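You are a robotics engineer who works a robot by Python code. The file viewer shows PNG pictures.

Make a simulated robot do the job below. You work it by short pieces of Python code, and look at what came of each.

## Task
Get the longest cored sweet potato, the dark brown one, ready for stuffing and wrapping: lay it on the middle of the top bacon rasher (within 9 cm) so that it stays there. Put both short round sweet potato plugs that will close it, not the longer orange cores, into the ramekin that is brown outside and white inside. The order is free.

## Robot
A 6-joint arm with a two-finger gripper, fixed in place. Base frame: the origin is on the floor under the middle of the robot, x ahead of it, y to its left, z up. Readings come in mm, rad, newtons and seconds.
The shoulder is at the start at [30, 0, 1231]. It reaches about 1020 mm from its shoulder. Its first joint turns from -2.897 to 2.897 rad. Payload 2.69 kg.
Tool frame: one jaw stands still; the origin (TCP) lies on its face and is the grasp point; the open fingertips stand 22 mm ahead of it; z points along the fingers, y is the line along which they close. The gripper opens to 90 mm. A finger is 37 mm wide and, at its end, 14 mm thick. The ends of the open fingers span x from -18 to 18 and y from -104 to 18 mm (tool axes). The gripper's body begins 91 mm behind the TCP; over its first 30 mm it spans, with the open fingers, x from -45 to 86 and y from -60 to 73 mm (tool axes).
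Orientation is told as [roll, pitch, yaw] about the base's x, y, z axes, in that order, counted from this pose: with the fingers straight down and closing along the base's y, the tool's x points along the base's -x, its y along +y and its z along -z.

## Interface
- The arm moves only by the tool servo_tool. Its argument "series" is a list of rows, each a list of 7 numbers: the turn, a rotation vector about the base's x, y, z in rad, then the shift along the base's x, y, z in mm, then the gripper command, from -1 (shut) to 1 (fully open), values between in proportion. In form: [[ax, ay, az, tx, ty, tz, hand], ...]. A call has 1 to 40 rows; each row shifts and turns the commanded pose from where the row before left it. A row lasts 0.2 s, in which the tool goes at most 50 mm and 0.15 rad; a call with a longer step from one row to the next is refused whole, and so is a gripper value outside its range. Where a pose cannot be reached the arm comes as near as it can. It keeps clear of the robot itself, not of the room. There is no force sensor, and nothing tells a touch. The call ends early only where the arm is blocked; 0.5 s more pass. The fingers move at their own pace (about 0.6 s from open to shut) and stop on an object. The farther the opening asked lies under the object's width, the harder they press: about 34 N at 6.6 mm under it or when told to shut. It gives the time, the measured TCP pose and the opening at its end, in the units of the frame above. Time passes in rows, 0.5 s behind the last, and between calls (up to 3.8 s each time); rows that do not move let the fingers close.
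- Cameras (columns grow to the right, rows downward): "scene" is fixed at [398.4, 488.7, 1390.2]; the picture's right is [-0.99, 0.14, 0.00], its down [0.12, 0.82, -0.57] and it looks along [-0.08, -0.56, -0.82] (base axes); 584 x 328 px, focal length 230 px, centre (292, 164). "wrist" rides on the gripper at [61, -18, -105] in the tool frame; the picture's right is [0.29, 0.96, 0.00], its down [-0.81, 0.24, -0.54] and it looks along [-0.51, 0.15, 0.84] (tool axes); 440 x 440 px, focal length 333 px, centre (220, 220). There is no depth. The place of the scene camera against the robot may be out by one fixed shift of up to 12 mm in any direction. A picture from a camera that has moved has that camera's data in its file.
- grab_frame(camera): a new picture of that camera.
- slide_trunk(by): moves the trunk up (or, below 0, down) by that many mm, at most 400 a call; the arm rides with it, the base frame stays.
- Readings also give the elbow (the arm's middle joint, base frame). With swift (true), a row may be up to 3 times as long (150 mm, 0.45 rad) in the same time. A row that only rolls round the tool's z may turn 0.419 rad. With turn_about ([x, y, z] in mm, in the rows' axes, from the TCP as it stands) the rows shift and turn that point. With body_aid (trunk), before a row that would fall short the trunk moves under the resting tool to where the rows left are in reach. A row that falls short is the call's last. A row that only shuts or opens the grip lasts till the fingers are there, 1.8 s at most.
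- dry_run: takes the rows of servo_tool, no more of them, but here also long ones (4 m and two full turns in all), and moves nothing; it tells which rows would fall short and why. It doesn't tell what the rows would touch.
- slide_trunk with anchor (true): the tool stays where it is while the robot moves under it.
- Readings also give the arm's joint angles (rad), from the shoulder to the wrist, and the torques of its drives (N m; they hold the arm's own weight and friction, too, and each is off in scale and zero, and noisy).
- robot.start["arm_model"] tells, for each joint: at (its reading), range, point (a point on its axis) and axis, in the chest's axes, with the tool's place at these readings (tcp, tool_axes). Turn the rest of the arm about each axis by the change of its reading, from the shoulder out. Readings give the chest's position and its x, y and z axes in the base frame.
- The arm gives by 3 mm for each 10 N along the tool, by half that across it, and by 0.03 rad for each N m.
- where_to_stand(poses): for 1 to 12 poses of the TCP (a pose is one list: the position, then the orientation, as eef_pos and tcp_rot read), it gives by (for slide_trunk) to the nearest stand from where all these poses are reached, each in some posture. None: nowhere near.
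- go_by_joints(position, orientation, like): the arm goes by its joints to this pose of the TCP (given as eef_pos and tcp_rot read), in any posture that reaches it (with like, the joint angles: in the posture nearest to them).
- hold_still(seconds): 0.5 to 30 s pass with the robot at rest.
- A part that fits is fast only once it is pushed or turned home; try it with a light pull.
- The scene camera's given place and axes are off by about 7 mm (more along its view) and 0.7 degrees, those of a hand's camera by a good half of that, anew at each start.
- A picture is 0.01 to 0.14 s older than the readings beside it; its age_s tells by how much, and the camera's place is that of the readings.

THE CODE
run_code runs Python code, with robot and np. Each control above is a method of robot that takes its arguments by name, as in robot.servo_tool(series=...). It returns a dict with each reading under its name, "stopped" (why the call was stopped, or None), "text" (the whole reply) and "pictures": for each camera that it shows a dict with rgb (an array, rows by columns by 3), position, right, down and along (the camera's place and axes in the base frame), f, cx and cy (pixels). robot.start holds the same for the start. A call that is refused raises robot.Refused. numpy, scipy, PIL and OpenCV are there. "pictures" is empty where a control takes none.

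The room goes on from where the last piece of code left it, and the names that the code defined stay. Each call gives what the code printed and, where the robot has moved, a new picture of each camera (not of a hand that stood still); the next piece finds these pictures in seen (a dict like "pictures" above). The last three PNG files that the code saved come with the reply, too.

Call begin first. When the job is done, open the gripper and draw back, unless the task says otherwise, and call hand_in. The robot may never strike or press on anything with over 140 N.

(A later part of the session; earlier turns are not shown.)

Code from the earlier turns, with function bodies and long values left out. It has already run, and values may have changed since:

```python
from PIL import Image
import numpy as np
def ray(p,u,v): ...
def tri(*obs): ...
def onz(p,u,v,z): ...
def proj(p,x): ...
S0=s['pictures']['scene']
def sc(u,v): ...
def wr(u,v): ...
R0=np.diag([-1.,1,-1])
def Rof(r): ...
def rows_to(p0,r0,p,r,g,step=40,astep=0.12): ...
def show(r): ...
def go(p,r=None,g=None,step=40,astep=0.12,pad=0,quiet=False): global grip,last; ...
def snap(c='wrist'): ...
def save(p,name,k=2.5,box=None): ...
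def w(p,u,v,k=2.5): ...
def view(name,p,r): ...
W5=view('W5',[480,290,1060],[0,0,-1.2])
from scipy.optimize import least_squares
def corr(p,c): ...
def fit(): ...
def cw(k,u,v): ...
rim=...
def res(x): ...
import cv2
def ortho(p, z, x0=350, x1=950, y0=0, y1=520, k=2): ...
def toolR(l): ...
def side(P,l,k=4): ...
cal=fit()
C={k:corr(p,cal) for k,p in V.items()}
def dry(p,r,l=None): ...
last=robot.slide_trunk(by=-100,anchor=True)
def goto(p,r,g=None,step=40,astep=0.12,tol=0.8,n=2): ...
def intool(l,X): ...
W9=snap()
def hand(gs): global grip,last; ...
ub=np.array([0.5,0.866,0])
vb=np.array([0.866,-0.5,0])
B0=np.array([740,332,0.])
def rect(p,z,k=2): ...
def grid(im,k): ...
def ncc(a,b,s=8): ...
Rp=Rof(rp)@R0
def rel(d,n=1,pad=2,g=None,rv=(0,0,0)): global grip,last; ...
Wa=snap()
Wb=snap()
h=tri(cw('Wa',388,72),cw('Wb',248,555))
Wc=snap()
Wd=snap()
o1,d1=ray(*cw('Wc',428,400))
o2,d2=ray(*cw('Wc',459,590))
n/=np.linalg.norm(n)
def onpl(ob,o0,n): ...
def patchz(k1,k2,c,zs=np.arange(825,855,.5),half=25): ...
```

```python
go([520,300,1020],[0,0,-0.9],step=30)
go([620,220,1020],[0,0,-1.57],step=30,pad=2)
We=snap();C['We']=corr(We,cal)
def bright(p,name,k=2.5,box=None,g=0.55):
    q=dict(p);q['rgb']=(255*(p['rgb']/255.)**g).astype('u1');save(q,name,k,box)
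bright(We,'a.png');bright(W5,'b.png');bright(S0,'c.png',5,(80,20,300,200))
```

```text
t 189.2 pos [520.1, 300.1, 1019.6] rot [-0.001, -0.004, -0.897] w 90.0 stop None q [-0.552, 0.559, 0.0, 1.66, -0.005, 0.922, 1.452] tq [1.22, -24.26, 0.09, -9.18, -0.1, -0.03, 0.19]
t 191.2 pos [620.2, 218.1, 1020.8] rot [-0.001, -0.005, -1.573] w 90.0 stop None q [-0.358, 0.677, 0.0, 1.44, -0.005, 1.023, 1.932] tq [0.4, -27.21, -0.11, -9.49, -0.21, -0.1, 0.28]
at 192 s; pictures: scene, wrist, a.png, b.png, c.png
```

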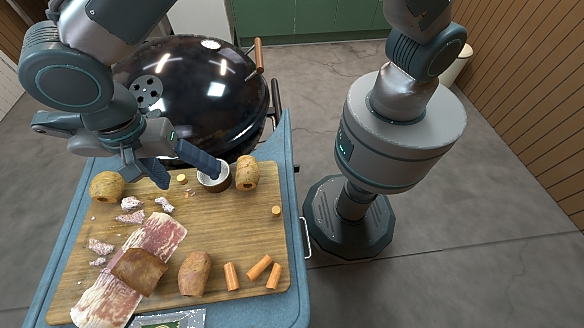

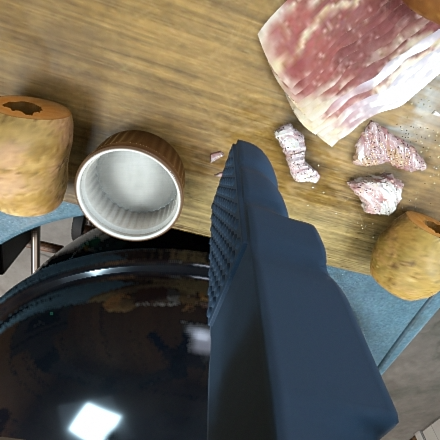

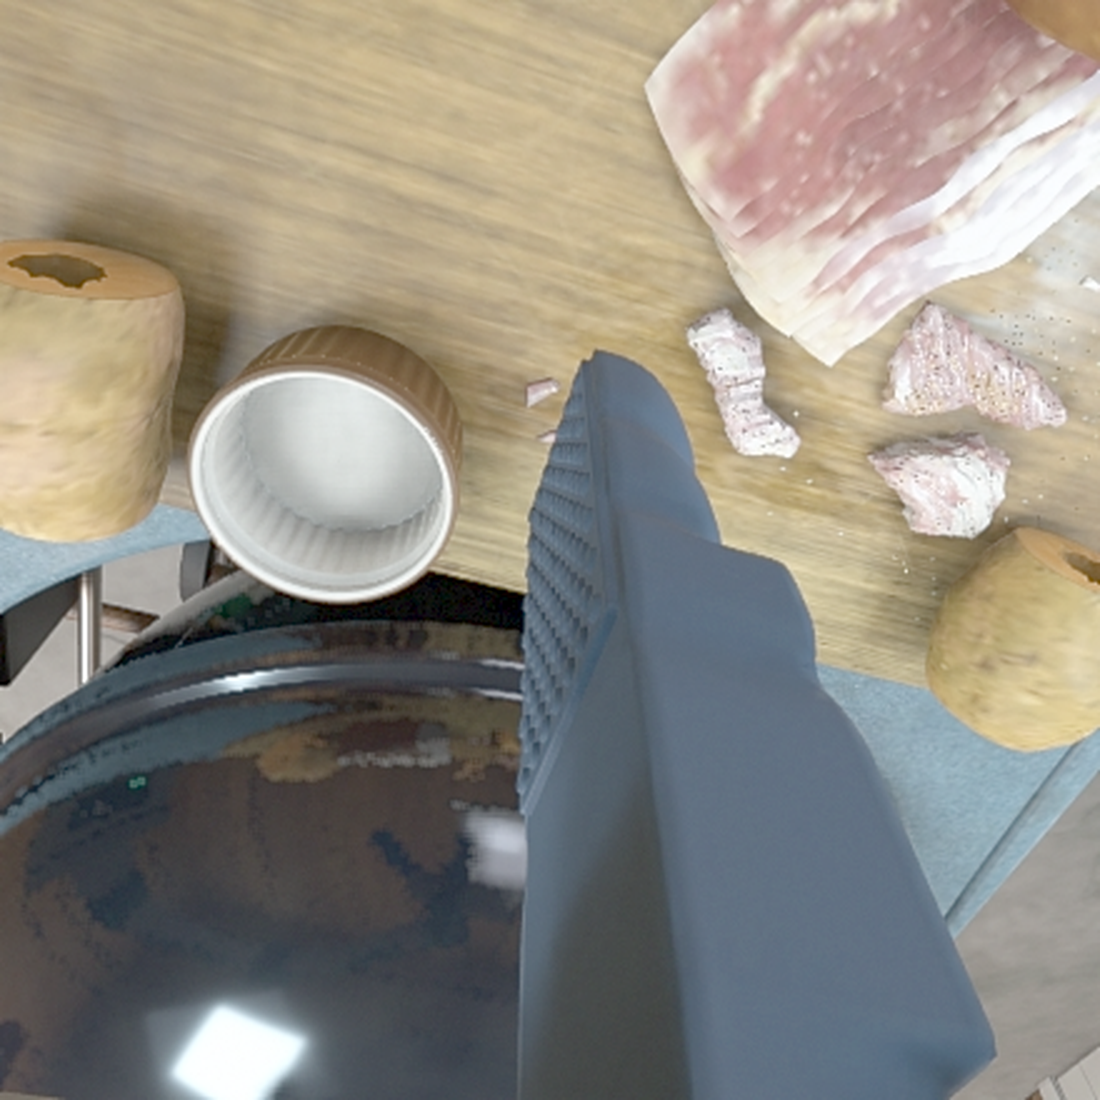

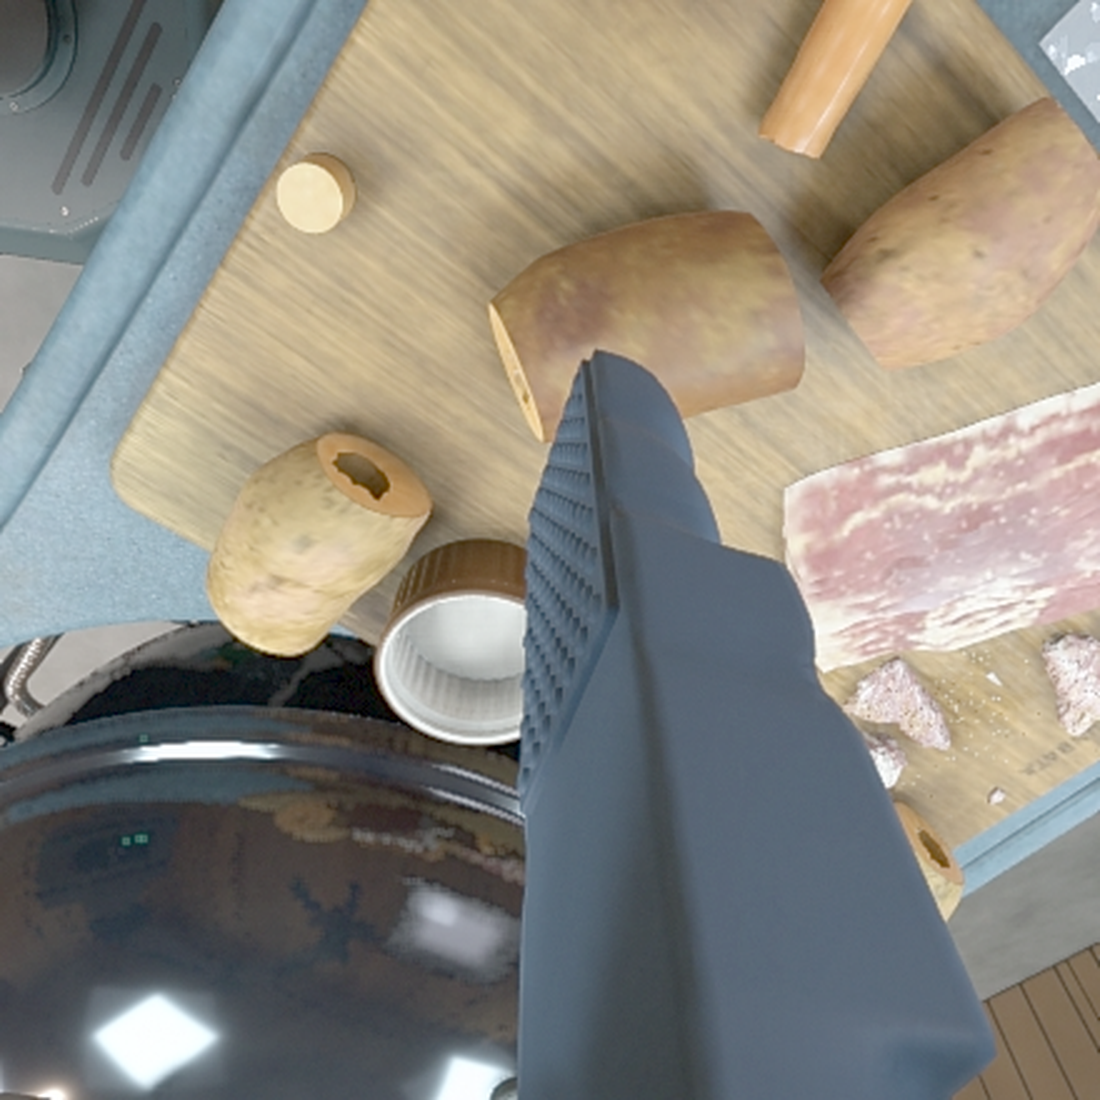

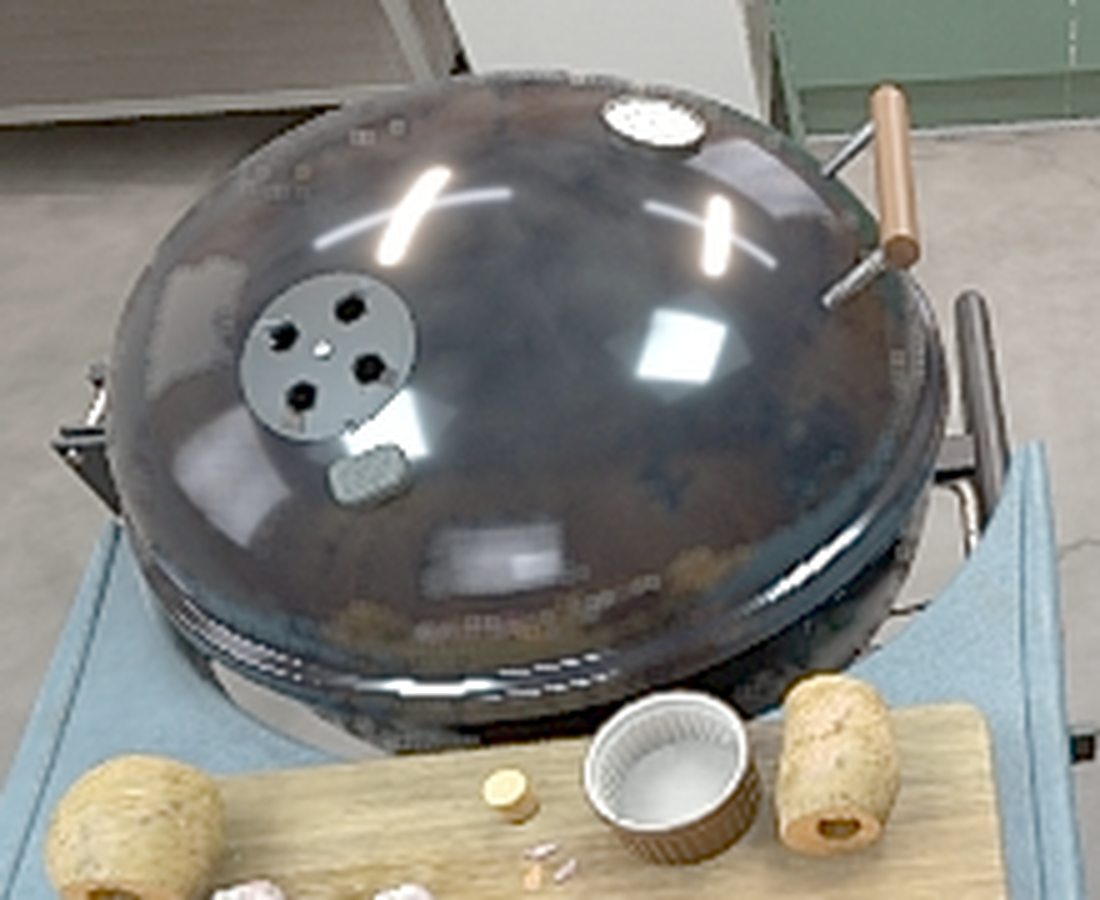

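```python
def fitcirc(obs,x0):
    def res(x):
        r=[]
        for ob in obs:
            o,d=ray(*ob);q=o+d*(x[2]-o[2])/d[2];r.append(np.hypot(q[0]-x[0],q[1]-x[1])-x[3])
        return r
    o=least_squares(res,x0);return o.x.round(1),np.round(o.fun,1)
# calibrate scene camera against known points
pts=[((410,245,862),(276,210.4)),((665.7,115.9,861.3),(181.2,178)),((633.7,264,843),(188,230)),((881,200.7,841.6),(93.2,218)),((859.2,354,840.5),(79.4,283)),((479.3,171.4,873.6),(247,185)),((802,254.6,842),(118.8,235)),((580.2,437.5,829.3),(206,308.6))]
o=least_squares(lambda c:np.r_[np.concatenate([(proj(corr(S0,c),X)-uv)/0.5 for X,uv in pts]),c[:3]/0.012,c[3:]/8],np.zeros(6));scal=o.x;print(scal,np.round(o.fun,1));SC=corr(S0,scal)
obs=[cw('We',*uv) for uv in [(0,745),(100,672),(250,628),(400,620),(520,632)]]+[cw('W5',*uv) for uv in [(10,745),(100,716),(220,705),(380,720),(520,772)]]+[(SC,80+u/5,20+v/5) for u,v in [(130,560),(200,650),(330,710),(470,727),(600,705),(800,625),(910,510),(948,400)]]
print(fitcirc(obs,[650,-200,900,280]))
rim['We']=[(193,470),(230,395),(300,370),(390,400),(450,480),(420,570),(335,602),(240,565)]
print(fitcirc([cw(k,*uv) for k in ['W2','W4','W5','We'] for uv in rim[k]],[570,125,885,43]))
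print('badge',tri(cw('W4',275,1065),(SC,80+368/5,20+475/5)))
```

```text
[ 4.66374461e-03 -1.04661635e-02 -1.58362050e-02 -1.94808455e+00
 -1.33247434e+01 -1.59126046e+01] [ 0.2 -1.5 -1.  -0.8  0.1  0.6  0.4  0.8 -0.5 -0.1  1.2  0.7  0.5  0.3
 -0.8 -0.1  0.4 -0.9 -1.3 -0.2 -1.7 -2. ]
(array([ 681. , -232.9,  843.8,  289.3]), array([-2.1,  1. ,  0.8, -0.7, -1.3,  0.2,  1.8,  1.1,  0.7, -5.9,  3.3,
       -2. , -1.9,  2.3,  0.4,  5.5, -0.5, -2.8]))
(array([569.7, 124.8, 886.7,  43.4]), array([-0.1, -0.2, -0.3,  0.6,  0.3, -0.1, -0.5,  0.1, -1.1,  0.2,  0.9,
        1. ,  0.8,  0.7,  1.7, -0. ,  0.8,  0.4,  0.6,  0.5, -3.3, -0.5,
       -0.6, -0.1, -1.6, -1.2, -1.4,  1.3,  1.1]))
badge (array([711.9, -18.9, 975.2]), [0.2, 0.2])
at 192 s; pictures: none, as the robot has not moved
```

```python
ps=1.25;rA=[0,0,ps];RA=Rof(rA)@R0
pA=np.array([410,245,862.])
go([520,260,1010],[0,0,-0.2],step=30,astep=0.14)
TA=pA-RA@np.array([5,-14.5,0])
go([TA[0]+20,TA[1],990],rA,g=0,step=30,astep=0.14)
goto([TA[0],TA[1],905],rA,step=20)
Wf=snap();C['Wf']=corr(Wf,cal);save(Wf,'a.png')
```

```text
t 198.6 pos [520.8, 261.9, 1010.5] rot [0.002, 0.004, -0.197] w 90.0 stop None q [-0.487, 0.532, 0.0, 1.737, 0.009, 0.871, 0.679] tq [0.98, -23.18, -0.38, -9.17, -0.06, 0.11, 0.34]
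t 201.6 pos [416.3, 252.4, 988.7] rot [-0.002, -0.001, 1.248] w 44.6 stop None q [-0.581, 0.386, 0.0, 2.065, -0.002, 0.688, -0.665] tq [0.67, -18.65, 0.1, -7.96, -0.18, 0.06, 0.25]
t 205.1 pos [398.5, 252.6, 905.3] rot [-0.003, -0.005, 1.254] w 44.6 stop None q [-0.602, 0.531, 0.0, 2.145, 0.002, 0.457, -0.653] tq [1.36, -19.83, -0.28, -5.78, -0.07, -0.15, 0.17]
at 206 s; pictures: scene, wrist, a.png
```

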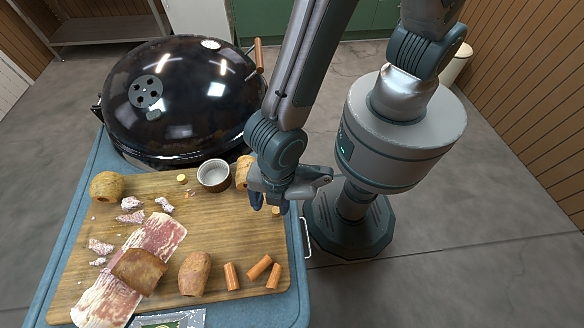

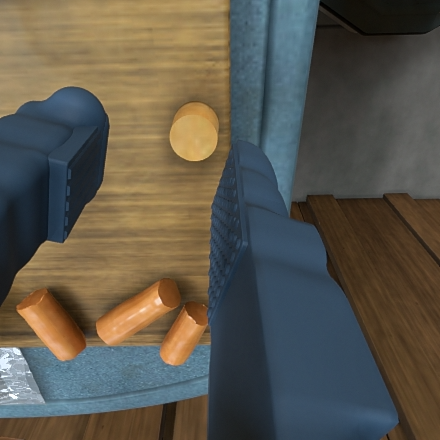

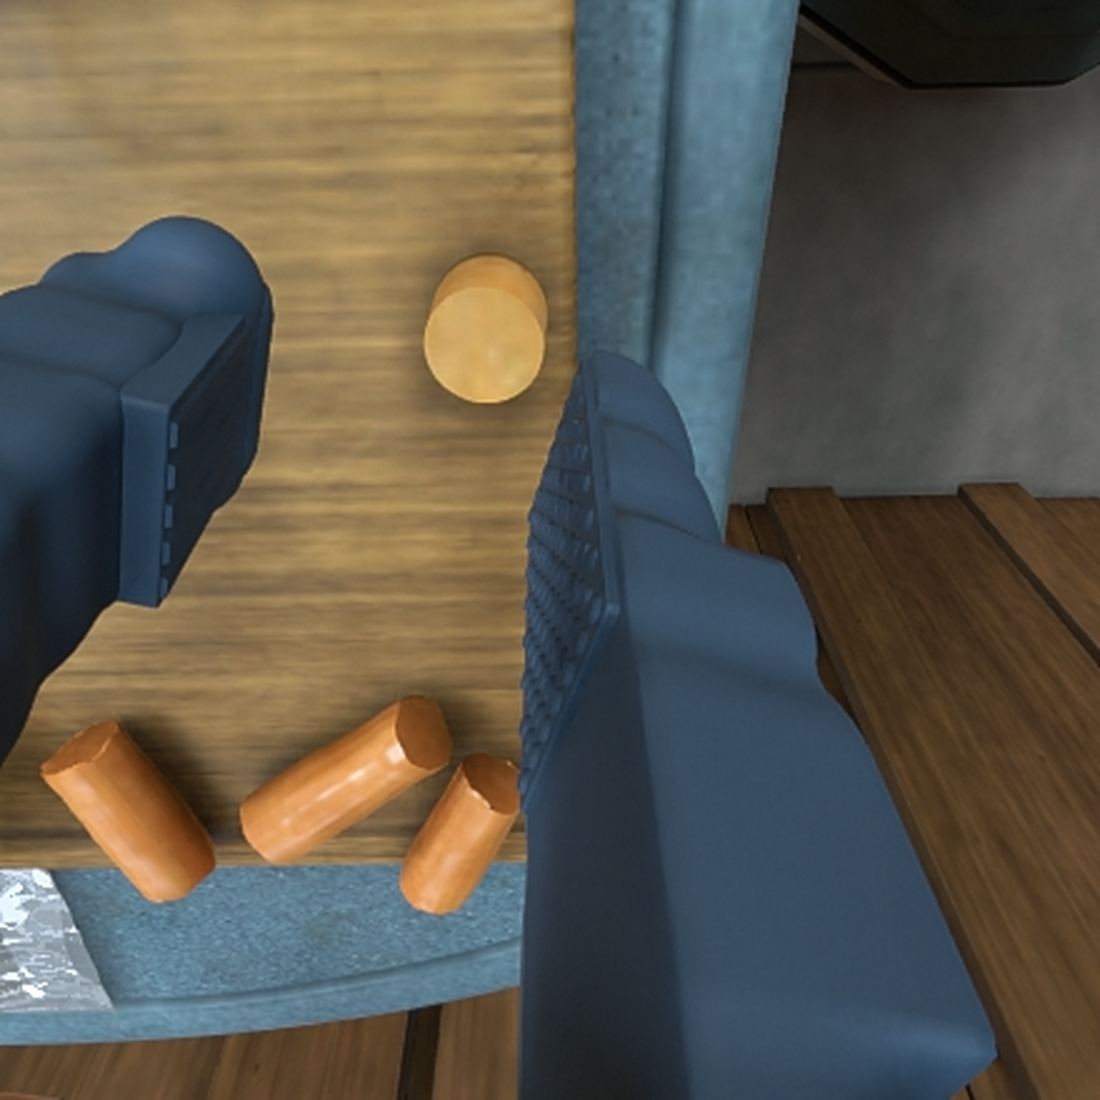

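```python
X=tri(cw('Wf',485,345),cw('W1',480,320),cw('W5',309,198),cw('W6',354,829));print(X)
for z in (861,):
    c=onz(*cw('Wf',485,345),z);print(c,intool(last,c),np.linalg.norm(onz(*cw('Wf',425,345),z)-onz(*cw('Wf',545,345),z)))
for z in (838,840,842,844):print(z,intool(last,onz(*cw('Wf',489,254),z)),intool(last,onz(*cw('Wf',485,287),861)))
```

```text
(array([410.1, 245.4, 863.9]), [1.0, 0.6, 0.3, 0.7])
[411.2 247.  861. ] [  1.6 -13.7  44.3] 22.805481797146943
838 [ 12.4 -17.1  67.3] [ 12.2 -16.4  44.3]
840 [ 12.8 -17.2  65.3] [ 12.2 -16.4  44.3]
842 [ 13.4 -17.1  63.3] [ 12.2 -16.4  44.3]
844 [ 13.9 -17.1  61.3] [ 12.2 -16.4  44.3]
at 206 s; pictures: none, as the robot has not moved
```

```python
rel(RA@np.array([-2,0,0])+[0,0,-30],3)
rel([0,0,865-last['eef_pos'][2]],3)
P1=snap()
hand([-0.15,-0.3,-0.4,-0.5,-0.6,-0.7,-0.8,-0.8])
P2=snap()
rel([0,0,25],4)
P3=snap()
Image.fromarray(np.hstack([P1['rgb'],P2['rgb'],P3['rgb']])).save('a.png')
```

```text
t 211.3 pos [399.1, 255.8, 875.4] rot [-0.003, -0.005, 1.254] w 44.6 stop None q [-0.606, 0.599, 0.0, 2.14, 0.002, 0.394, -0.649] tq [0.5, -20.41, 0.21, -5.94, -0.1, -0.05, 0.31]
t 212.6 pos [400.7, 255.9, 865.8] rot [-0.001, -0.005, 1.254] w 44.6 stop None q [-0.606, 0.623, 0.0, 2.136, 0.002, 0.372, -0.651] tq [0.68, -21.81, -0.57, -4.67, -0.16, -0.1, 0.25]
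t 215.8 pos [401.0, 256.0, 865.7] rot [-0.007, 0.0, 1.252] w 21.3 stop None q [-0.609, 0.625, 0.0, 2.135, -0.017, 0.375, -0.63] tq [0.84, -21.11, -0.33, -5.67, -0.17, -0.19, 0.2]
t 217.7 pos [399.1, 256.8, 888.3] rot [-0.009, 0.0, 1.252] w 21.3 stop None q [-0.609, 0.571, 0.0, 2.138, -0.016, 0.426, -0.63] tq [0.88, -20.19, 0.11, -5.63, -0.14, -0.06, 0.29]
at 218 s; pictures: scene, wrist, a.png
```

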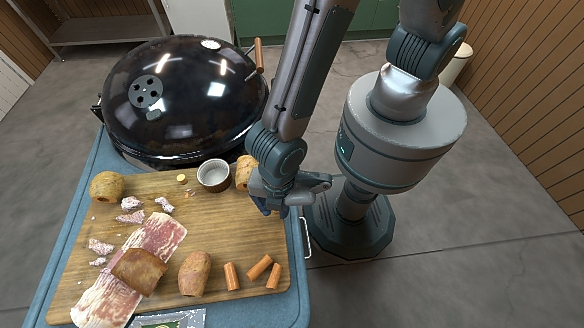

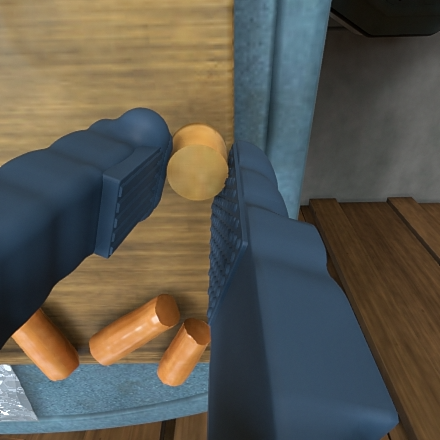

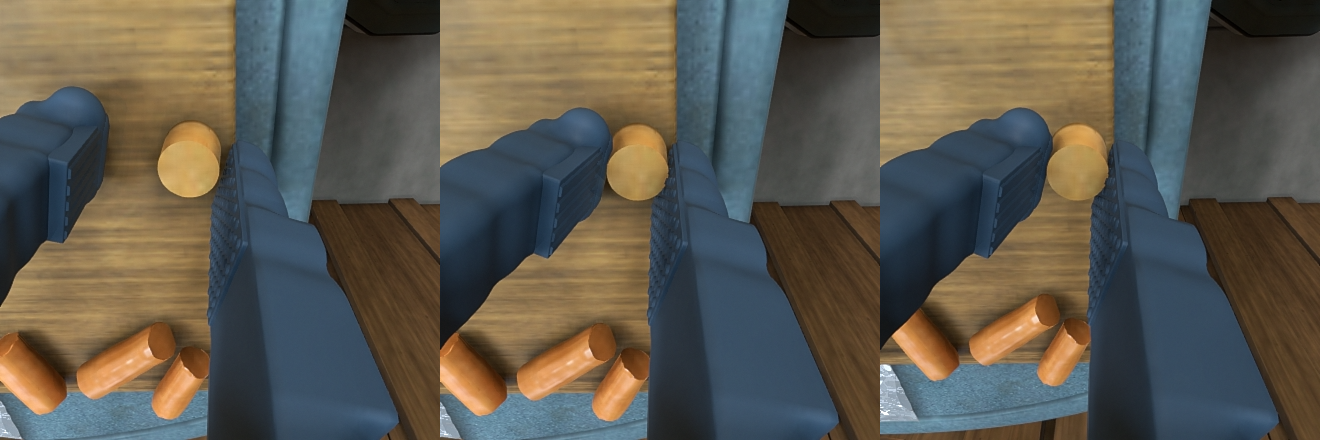

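```python
def toolray(P,l,u,v,z):
    o,d=ray(corr(P,cal),u,v);R=toolR(l);o=R.T@(o-l['eef_pos']);d=R.T@d;return (o+d*(z-o[2])/d[2]).round(1)
print('plug in tool',toolray(P3,last,197,173,3.5))
RM=np.array([569.7,124.8,886.7])
go([410,250,965],rA,step=25)
TR=RM-RA@np.array([-2,-17,0]);print(TR)
go([TR[0]-10,TR[1]+40,965],rA,step=25)
goto([TR[0],TR[1],925],rA,step=15)
Wg=snap();C['Wg']=corr(Wg,cal);save(Wg,'a.png');save(snap('scene'),'b.png',6,(140,100,300,230))
```

```text
plug in tool [  6.  -11.4   3.5]
t 223.8 pos [410.5, 247.0, 964.9] rot [0.002, -0.008, 1.255] w 21.3 stop None q [-0.576, 0.417, 0.0, 2.101, 0.01, 0.616, -0.686] tq [0.6, -19.16, -0.05, -7.26, -0.2, 0.03, 0.28]
[552.93661675 128.26251092 886.7       ]
t 226.0 pos [543.0, 170.2, 966.6] rot [0.002, 0.004, 1.247] w 21.3 stop None q [-0.321, 0.571, 0.0, 1.815, -0.002, 0.757, -0.923] tq [0.39, -23.03, -0.18, -8.58, -0.1, -0.07, 0.23]
t 229.3 pos [552.8, 128.5, 924.2] rot [0.001, 0.003, 1.246] w 21.3 stop None q [-0.243, 0.634, 0.0, 1.841, -0.005, 0.665, -0.998] tq [0.17, -23.36, -0.28, -8.05, -0.17, -0.04, 0.25]
at 231 s; pictures: scene, wrist, a.png, b.png
```

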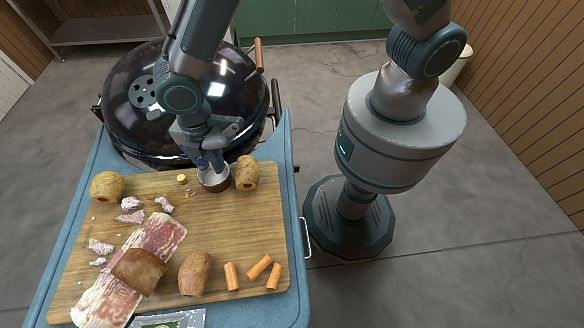

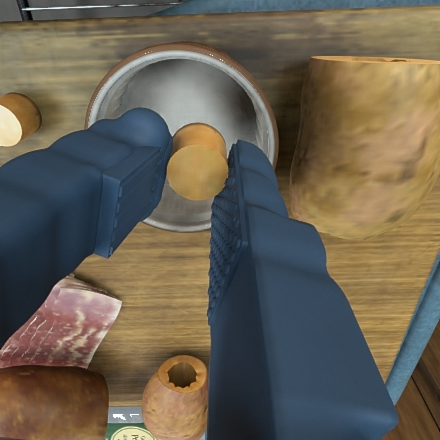

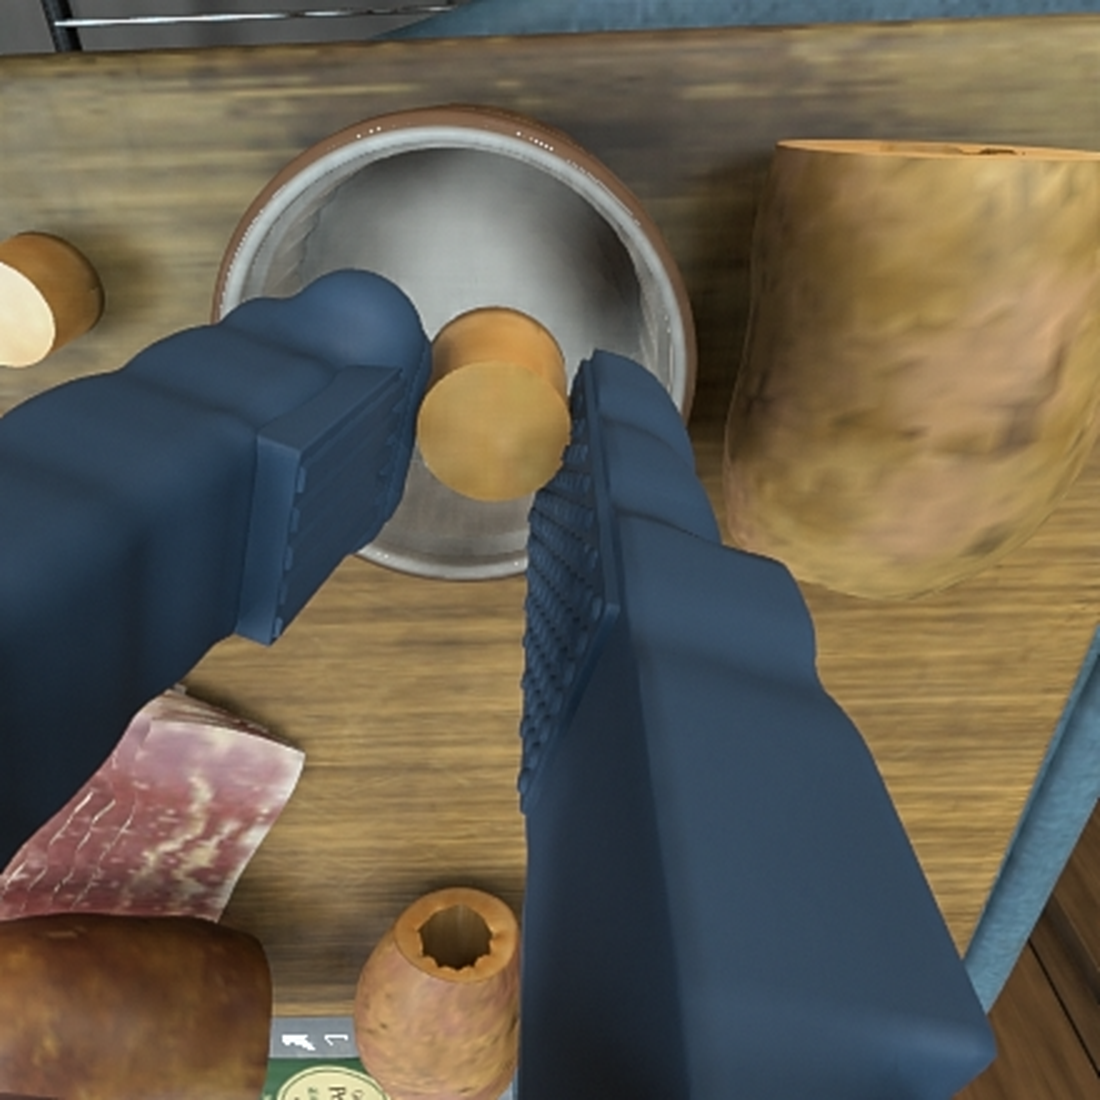

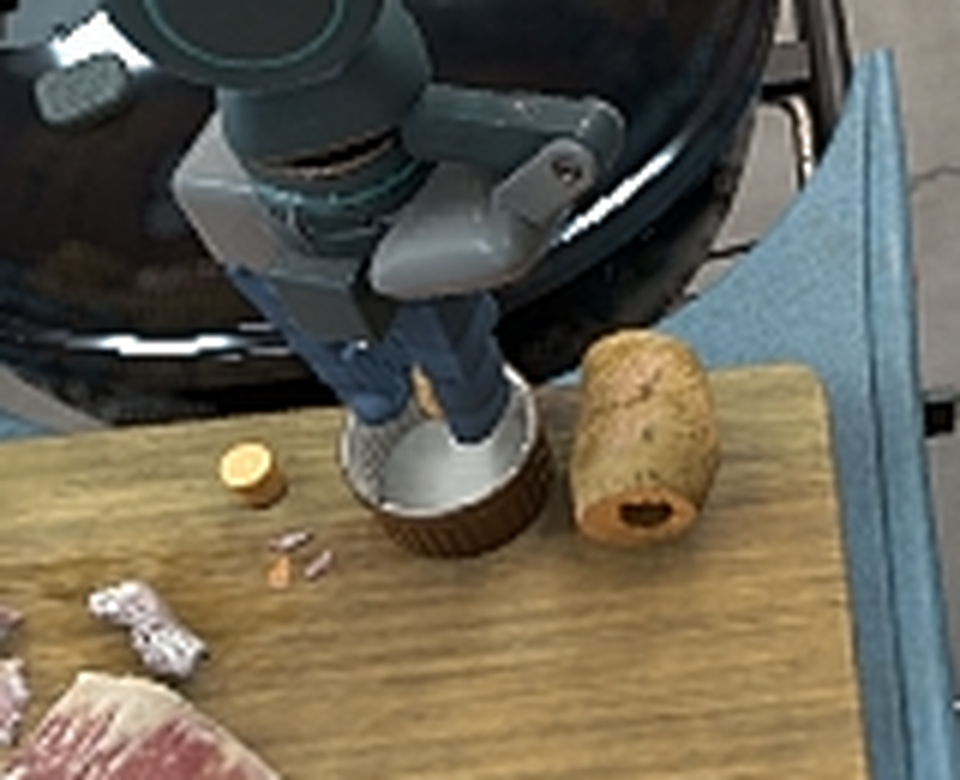

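```python
rim['Wg']=[(225,295),(290,190),(370,138),(450,125),(550,152),(640,235),(686,350),(370,562),(450,578),(520,574)]
print(fitcirc([cw(k,*uv) for k in ['W2','W4','W5','We','Wg'] for uv in rim[k]],[570,125,885,43]))
c,_=fitcirc([cw(k,*uv) for k in ['W2','W4','W5','We','Wg'] for uv in rim[k]],[570,125,885,43])
for uv in rim['Wg']+[(450,147),(243,290),(668,340),(450,560)]:
    q=onz(*cw('Wg',*uv),c[2]);print(uv,intool(last,q),round(float(np.hypot(*(q-c[:3])[:2])),1))
print(intool(last,c[:3]))
print('moving outer',toolray(Wg,last,240/2.5,303/2.5,11),toolray(Wg,last,350/2.5,268/2.5,12),'fixed outer',toolray(Wg,last,660/2.5,385/2.5,17),toolray(Wg,last,692/2.5,450/2.5,0))
```

```text
(array([569.5, 125.2, 887.2,  43.3]), array([-0.2, -0.3, -0.4,  0.5,  0.3, -0.1, -0.4, -0.2, -1.3,  0.1,  1. ,
        1.2,  1. ,  0.8,  1.5, -0.1,  0.8,  0.4,  0.6,  0.5, -3.3, -0.8,
       -0.9, -0.3, -1.5, -1. , -1.1,  1.4,  0.9, -1.1, -1.2,  0. ,  0.7,
        0.8,  0.1,  0.6,  0.3, -0.2,  0.4]))
(225, 295) [  3.1 -58.8  37. ] 42.3
(290, 190) [ 23.6 -50.1  37. ] 42.2
(370, 138) [ 35.1 -38.9  37.1] 43.4
(450, 125) [ 40.6 -27.1  37.1] 44.1
(550, 152) [ 41.4 -10.9  37.1] 44.1
(640, 235) [33.6  7.4 37.1] 43.4
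(686, 350) [17.3 22.4 37.1] 43.9
(370, 562) [-45.2 -24.4  36.8] 43.5
(450, 578) [-44.3  -7.3  36.9] 43.1
(520, 574) [-39.    6.8  36.9] 43.7
(450, 147) [ 37.5 -26.4  37.1] 41.0
(243, 290) [  4.9 -55.9  37. ] 39.6
(668, 340) [18.  18.6 37.1] 40.9
(450, 560) [-39.9  -8.4  36.9] 38.5
[ -2.3 -16.9  37. ]
moving outer [ 12.5 -49.2  11. ] [ 21.7 -34.8  12. ] fixed outer [16.3 15.3 17. ] [14.  19.1  0. ]
at 231 s; pictures: none, as the robot has not moved
```

```python
rel(RA@np.array([0,-1.5,0])+[0,0,-15],3)
rel([0,0,898-last['eef_pos'][2]],4)
P1=snap()
hand([-0.65,-0.55,-0.47,-0.42,-0.42,-0.42])
P2=snap()
rel([0,0,45],4)
P3=snap()
Image.fromarray(np.hstack([P1['rgb'],P2['rgb'],P3['rgb']])).save('a.png');save(snap('scene'),'b.png',6,(140,100,300,230))
```

```text
t 236.6 pos [554.5, 128.1, 909.8] rot [0.001, 0.003, 1.246] w 21.3 stop None q [-0.241, 0.661, 0.0, 1.84, -0.005, 0.639, -1.0] tq [0.4, -24.76, 0.18, -7.35, -0.16, -0.09, 0.23]
t 238.2 pos [554.7, 127.3, 897.6] rot [0.001, 0.003, 1.246] w 21.3 stop None q [-0.241, 0.684, 0.0, 1.838, -0.005, 0.616, -1.0] tq [0.75, -24.83, 0.21, -7.43, -0.15, -0.01, 0.28]
t 241.2 pos [554.5, 127.5, 898.1] rot [0.001, 0.007, 1.245] w 26.5 stop None q [-0.243, 0.684, 0.0, 1.836, -0.009, 0.623, -0.997] tq [1.2, -24.15, -0.23, -6.45, -0.17, -0.08, 0.19]
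t 243.1 pos [553.8, 128.4, 943.7] rot [0.001, 0.007, 1.245] w 26.5 stop None q [-0.241, 0.606, 0.0, 1.827, -0.007, 0.71, -0.997] tq [-0.15, -23.79, -0.2, -7.65, -0.21, 0.01, 0.21]
at 245 s; pictures: scene, wrist, a.png, b.png
```

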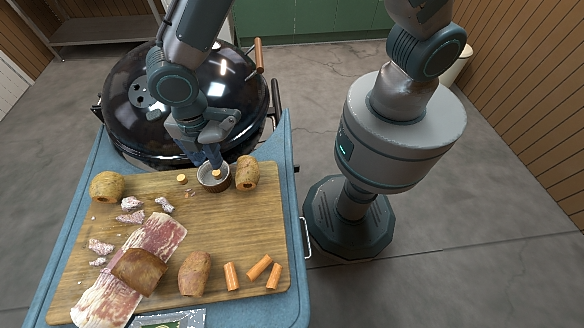

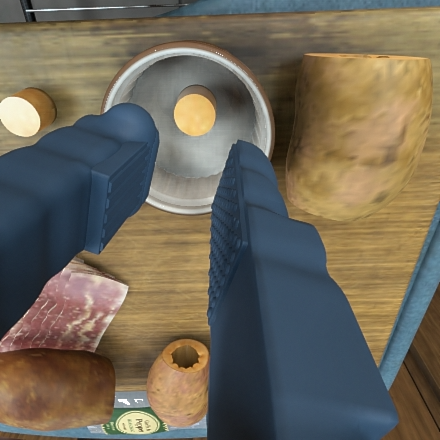

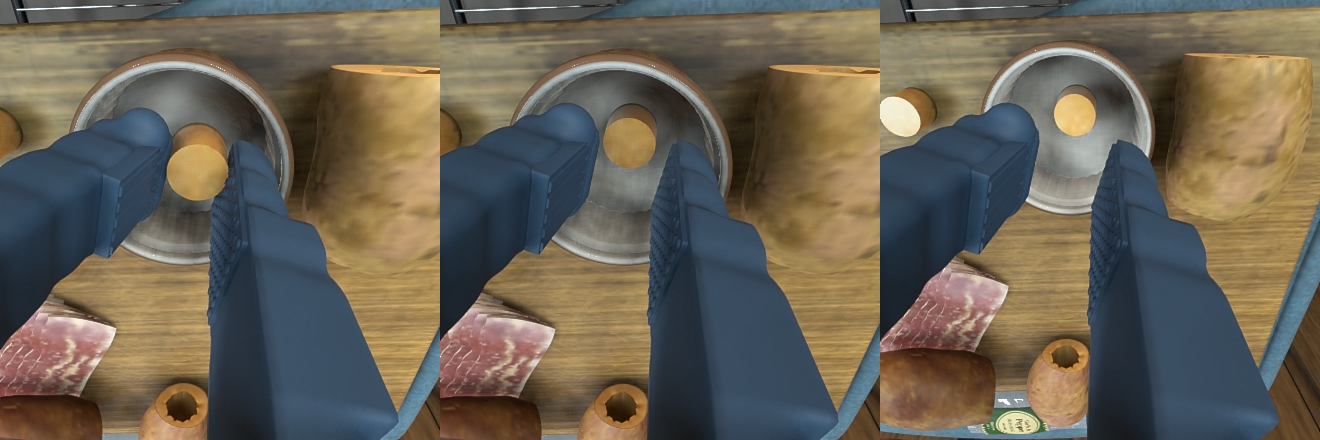

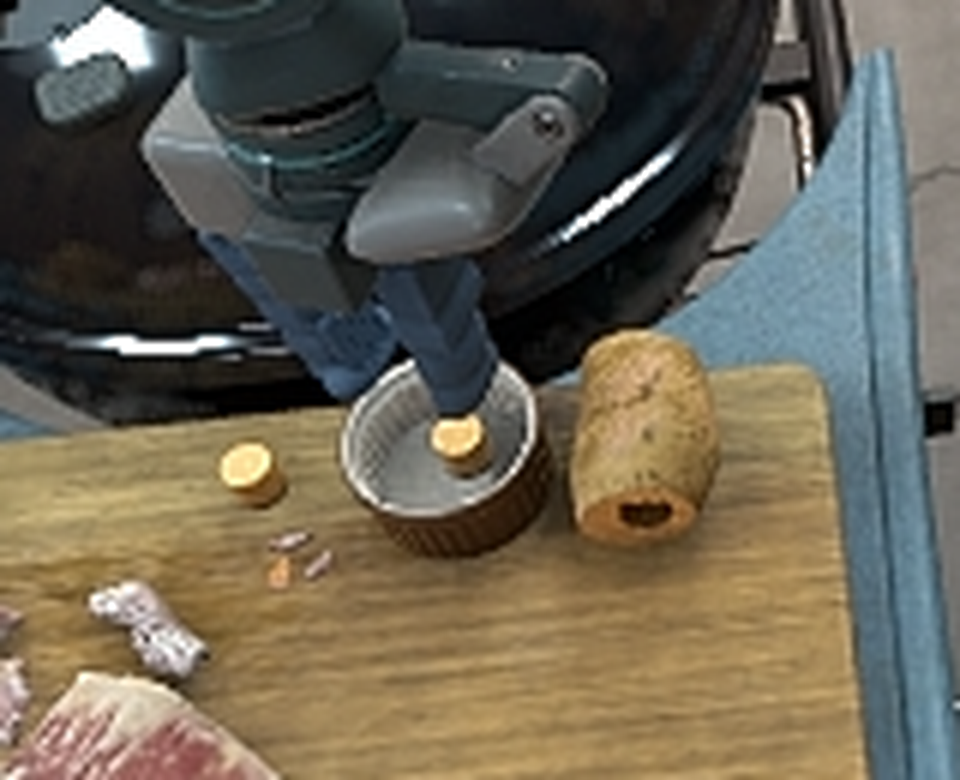

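```python
C['P2']=corr(P2,cal);C['P3']=corr(P3,cal)
pAin=tri((C['P2'],189.5,143),(C['P3'],194.5,115),(SC,140+456/6,100+436/6));print('plug A in ramekin',pAin)
print('onion',tri(cw('W2',158,375),cw('W4',375,588)),tri(cw('W2',170,420),cw('W4',413,600)),tri(cw('W2',203,415),cw('W4',421,574)))
pB=tri((C['P3'],19,116),cw('W2',62,437),cw('W4',385,677),cw('W1',109,725));print(pB);pB=pB[0]
rB=[0,0,1.0];RB=Rof(rB)@R0
TB=pB-RB@np.array([6,-14,0]);print(TB)
go([TB[0],TB[1]+8,950],rB,g=-0.2,step=25)
goto([TB[0],TB[1],900],rB,step=12)
Wh=snap();C['Wh']=corr(Wh,cal);save(Wh,'a.png');save(snap('scene'),'b.png',6,(100,80,260,220))
```

```text
plug A in ramekin (array([566.8, 116.8, 868.8]), [0.9, 0.9, 0.1])
onion (array([638.2, 144.5, 842.3]), [0.1, 0.1]) (array([656. , 151. , 844.3]), [0.2, 0.2]) (array([652.2, 162.9, 839.6]), [0.4, 0.4])
(array([666.3, 115.5, 860.6]), [0.6, 0.8, 0.7, 1.3])
[657.76122005 128.11305819 860.6       ]
t 250.3 pos [658.9, 134.9, 951.6] rot [0.006, 0.005, 1.002] w 36.2 stop None q [-0.211, 0.796, 0.0, 1.426, 0.002, 0.922, -0.792] tq [1.58, -28.4, -0.29, -9.4, -0.31, -0.07, 0.21]
t 252.7 pos [657.5, 128.7, 900.2] rot [-0.003, 0.0, 1.004] w 36.2 stop None q [-0.204, 0.86, 0.0, 1.456, -0.005, 0.82, -0.798] tq [0.57, -29.54, -0.18, -8.72, -0.18, 0.1, 0.3]
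at 254 s; pictures: scene, wrist, a.png, b.png
```

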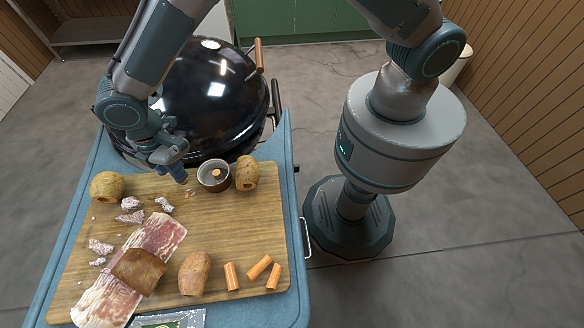

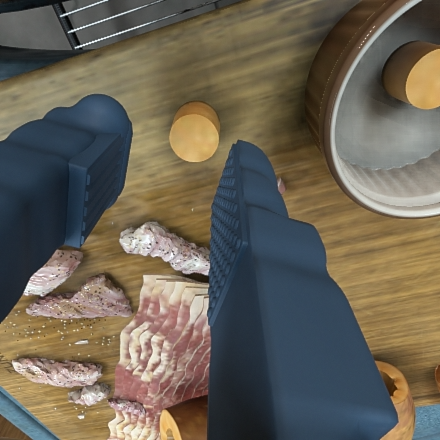

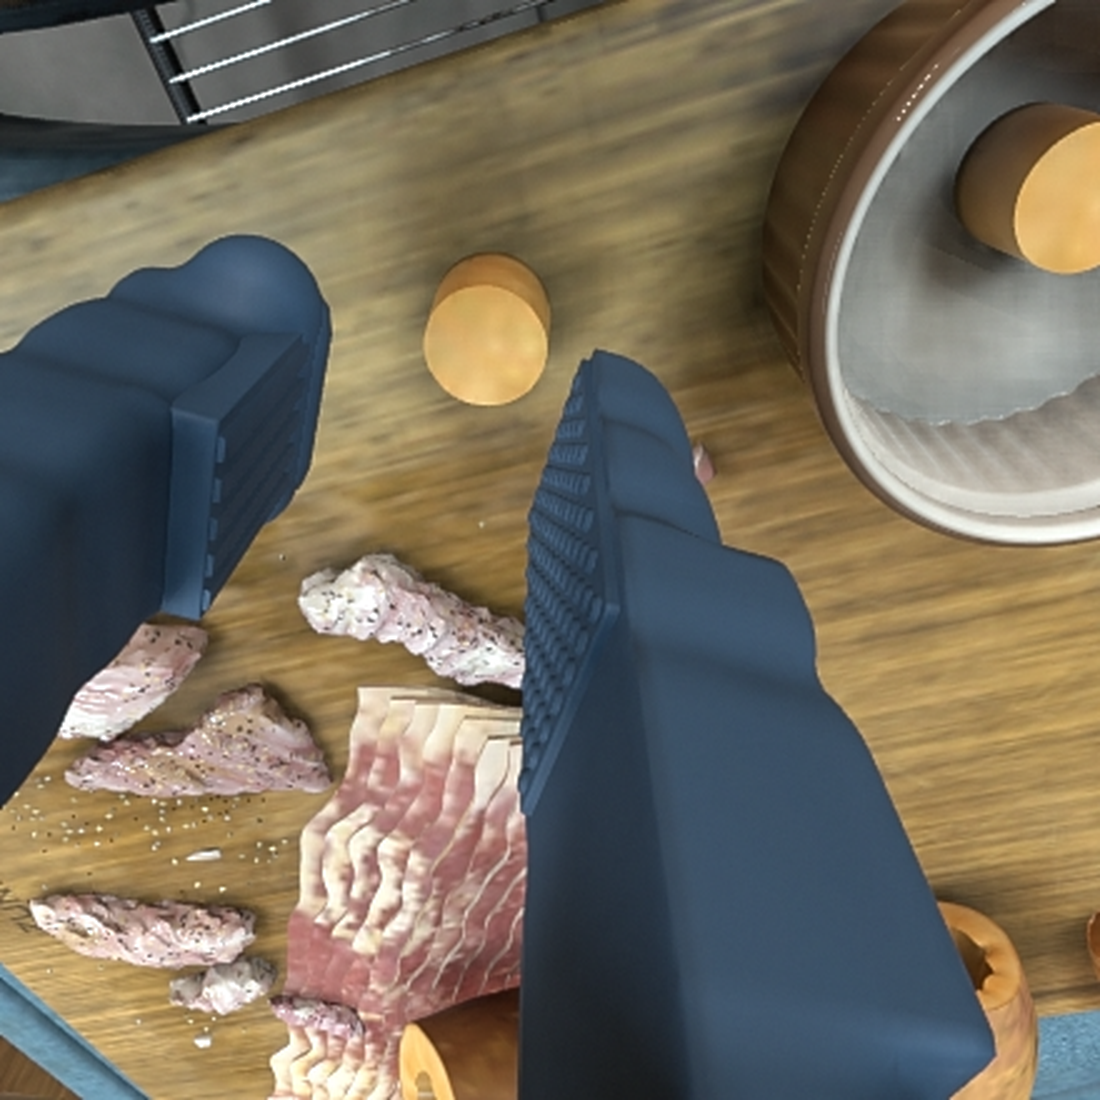

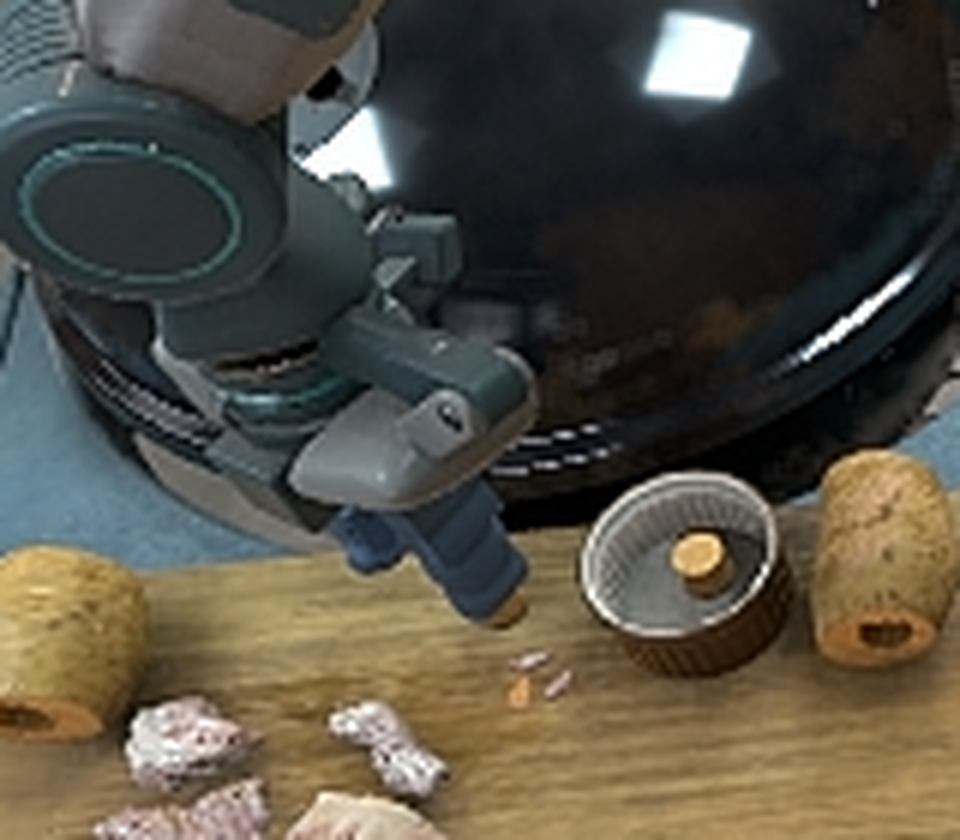

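```python
print(intool(last,onz(*cw('Wh',486,345),861)))
rel(RB@np.array([-1,0,0])+[0,0,-20],4)
rel([0,0,-8],2)
rel([0,0,865.5-last['eef_pos'][2]],2)
P1=snap()
save(snap('scene'),'b.png',6,(100,80,260,220))
assert last['joint torques'][1]<-27.5
hand([-0.3,-0.4,-0.5,-0.6,-0.7,-0.8,-0.8])
P2=snap()
rel([0,0,30],4)
P3=snap()
Image.fromarray(np.hstack([P1['rgb'],P2['rgb'],P3['rgb']])).save('a.png')
```

```text
[  7.7 -12.9  39.2]
t 260.0 pos [656.7, 128.0, 881.0] rot [-0.003, 0.0, 1.004] w 36.2 stop None q [-0.204, 0.892, 0.0, 1.452, -0.005, 0.791, -0.798] tq [0.35, -29.78, -0.08, -8.32, -0.14, -0.09, 0.27]
t 261.1 pos [657.5, 129.5, 872.5] rot [-0.003, 0.0, 1.004] w 36.2 stop None q [-0.204, 0.906, 0.0, 1.45, -0.005, 0.778, -0.796] tq [0.81, -29.94, 0.09, -7.76, -0.19, -0.06, 0.26]
t 262.3 pos [658.2, 129.7, 865.8] rot [-0.003, 0.0, 1.004] w 36.2 stop None q [-0.204, 0.92, 0.0, 1.447, -0.005, 0.77, -0.796] tq [0.67, -29.09, -0.14, -9.09, -0.24, -0.14, 0.31]
t 266.1 pos [657.7, 129.4, 866.3] rot [-0.004, -0.003, 1.005] w 21.3 stop None q [-0.204, 0.915, 0.0, 1.454, -0.002, 0.763, -0.799] tq [0.96, -28.6, 0.09, -7.84, -0.28, 0.04, 0.3]
t 268.2 pos [657.4, 129.6, 896.1] rot [-0.004, -0.003, 1.005] w 21.3 stop None q [-0.204, 0.867, 0.0, 1.459, -0.002, 0.806, -0.799] tq [0.9, -29.55, -0.22, -8.28, -0.16, -0.19, 0.28]
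at 269 s; pictures: scene, wrist, b.png, a.png
```

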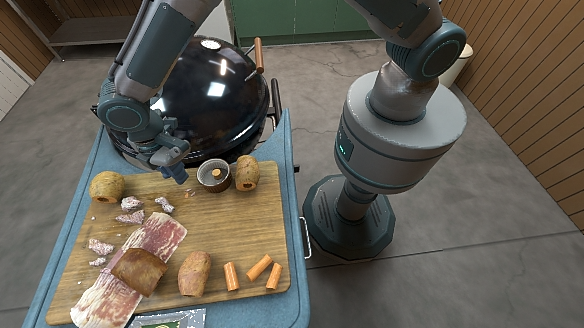

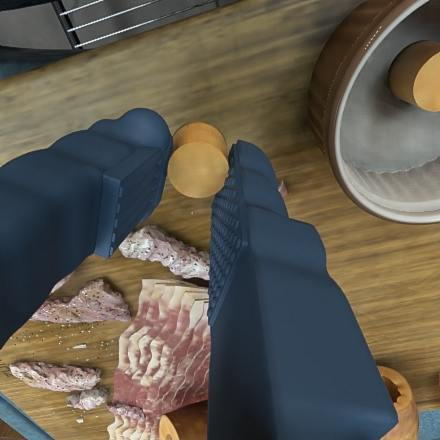

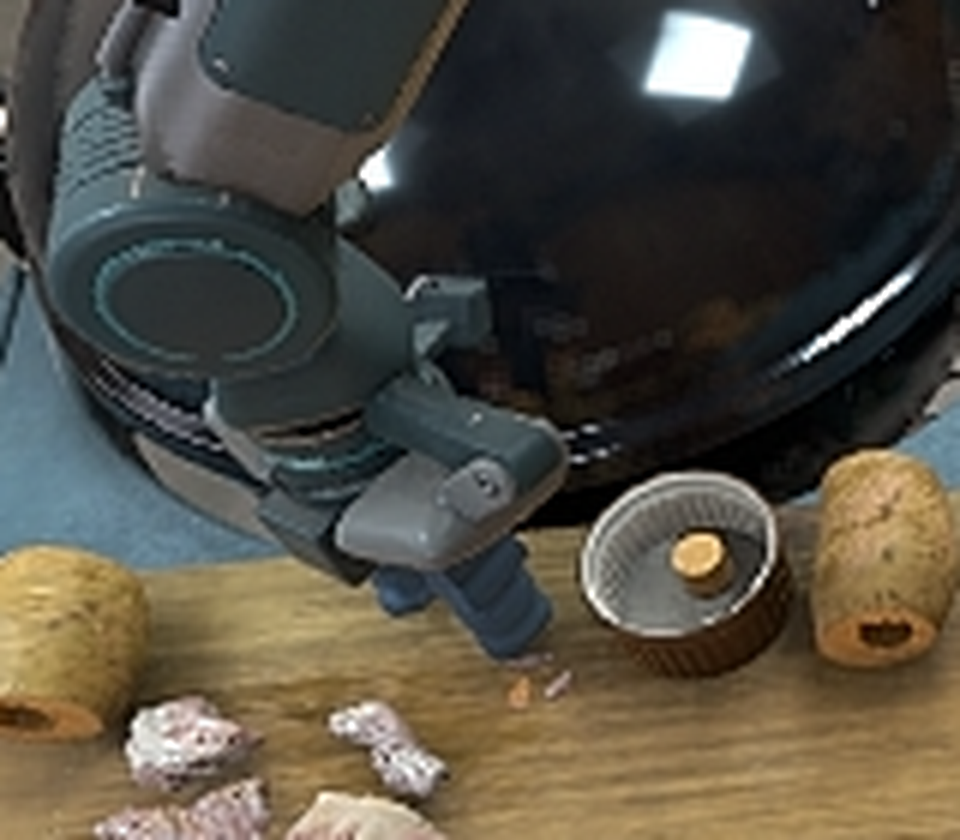

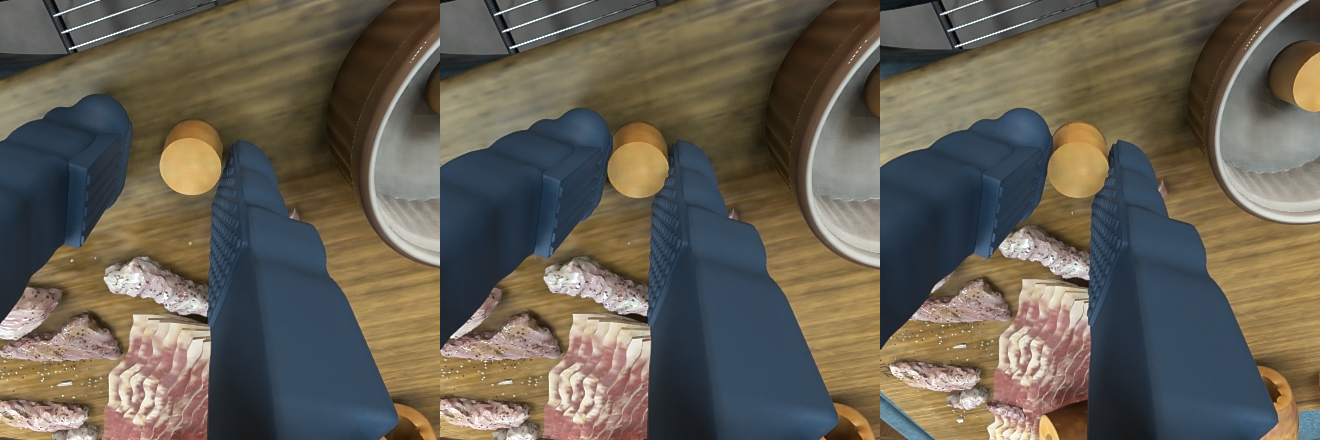

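```python
pin=toolray(P3,last,198,170,3.5);print(pin)
rel([0,0,45],4)
tgt=np.array([569.5,125.2,0])+18.5*np.array([0.31,0.95,0])
T2=tgt-RB@np.array([pin[0],pin[1],0]);print(T2)
go([T2[0],T2[1],940],rB,step=20,pad=2)
goto([T2[0],T2[1],920],rB,step=10)
rel([0,0,912-last['eef_pos'][2]],3)
Wi=snap();C['Wi']=corr(Wi,cal);save(Wi,'a.png');save(snap('scene'),'b.png',6,(140,100,300,230))
print('plugB now',(np.array(last['eef_pos'])+toolR(last)@pin).round(1),tgt)
```

```text
[  8.6 -10.3   3.5]
t 274.2 pos [658.0, 129.9, 939.3] rot [-0.004, -0.003, 1.005] w 21.3 stop None q [-0.204, 0.801, 0.0, 1.447, -0.002, 0.883, -0.799] tq [1.58, -29.03, -0.34, -9.39, -0.14, 0.07, 0.21]
[571.21444869 155.57676422   0.        ]
t 276.1 pos [571.3, 155.0, 941.7] rot [0.003, 0.003, 0.996] w 21.3 stop None q [-0.278, 0.651, 0.0, 1.747, 0.002, 0.745, -0.717] tq [0.75, -25.09, 0.01, -8.14, -0.14, -0.18, 0.21]
t 279.0 pos [571.4, 156.4, 920.9] rot [0.0, -0.008, 0.993] w 21.3 stop None q [-0.279, 0.681, 0.0, 1.758, 0.007, 0.693, -0.721] tq [0.23, -25.67, 0.09, -7.63, -0.01, -0.08, 0.22]
t 280.3 pos [570.4, 154.5, 911.2] rot [0.0, -0.008, 0.996] w 21.3 stop None q [-0.279, 0.696, 0.0, 1.761, 0.007, 0.677, -0.721] tq [0.75, -25.68, -0.64, -7.52, -0.13, -0.12, 0.21]
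plugB now [574.4 141.7 907.6] [575.235 142.775   0.   ]
at 282 s; pictures: scene, wrist, a.png, b.png
```

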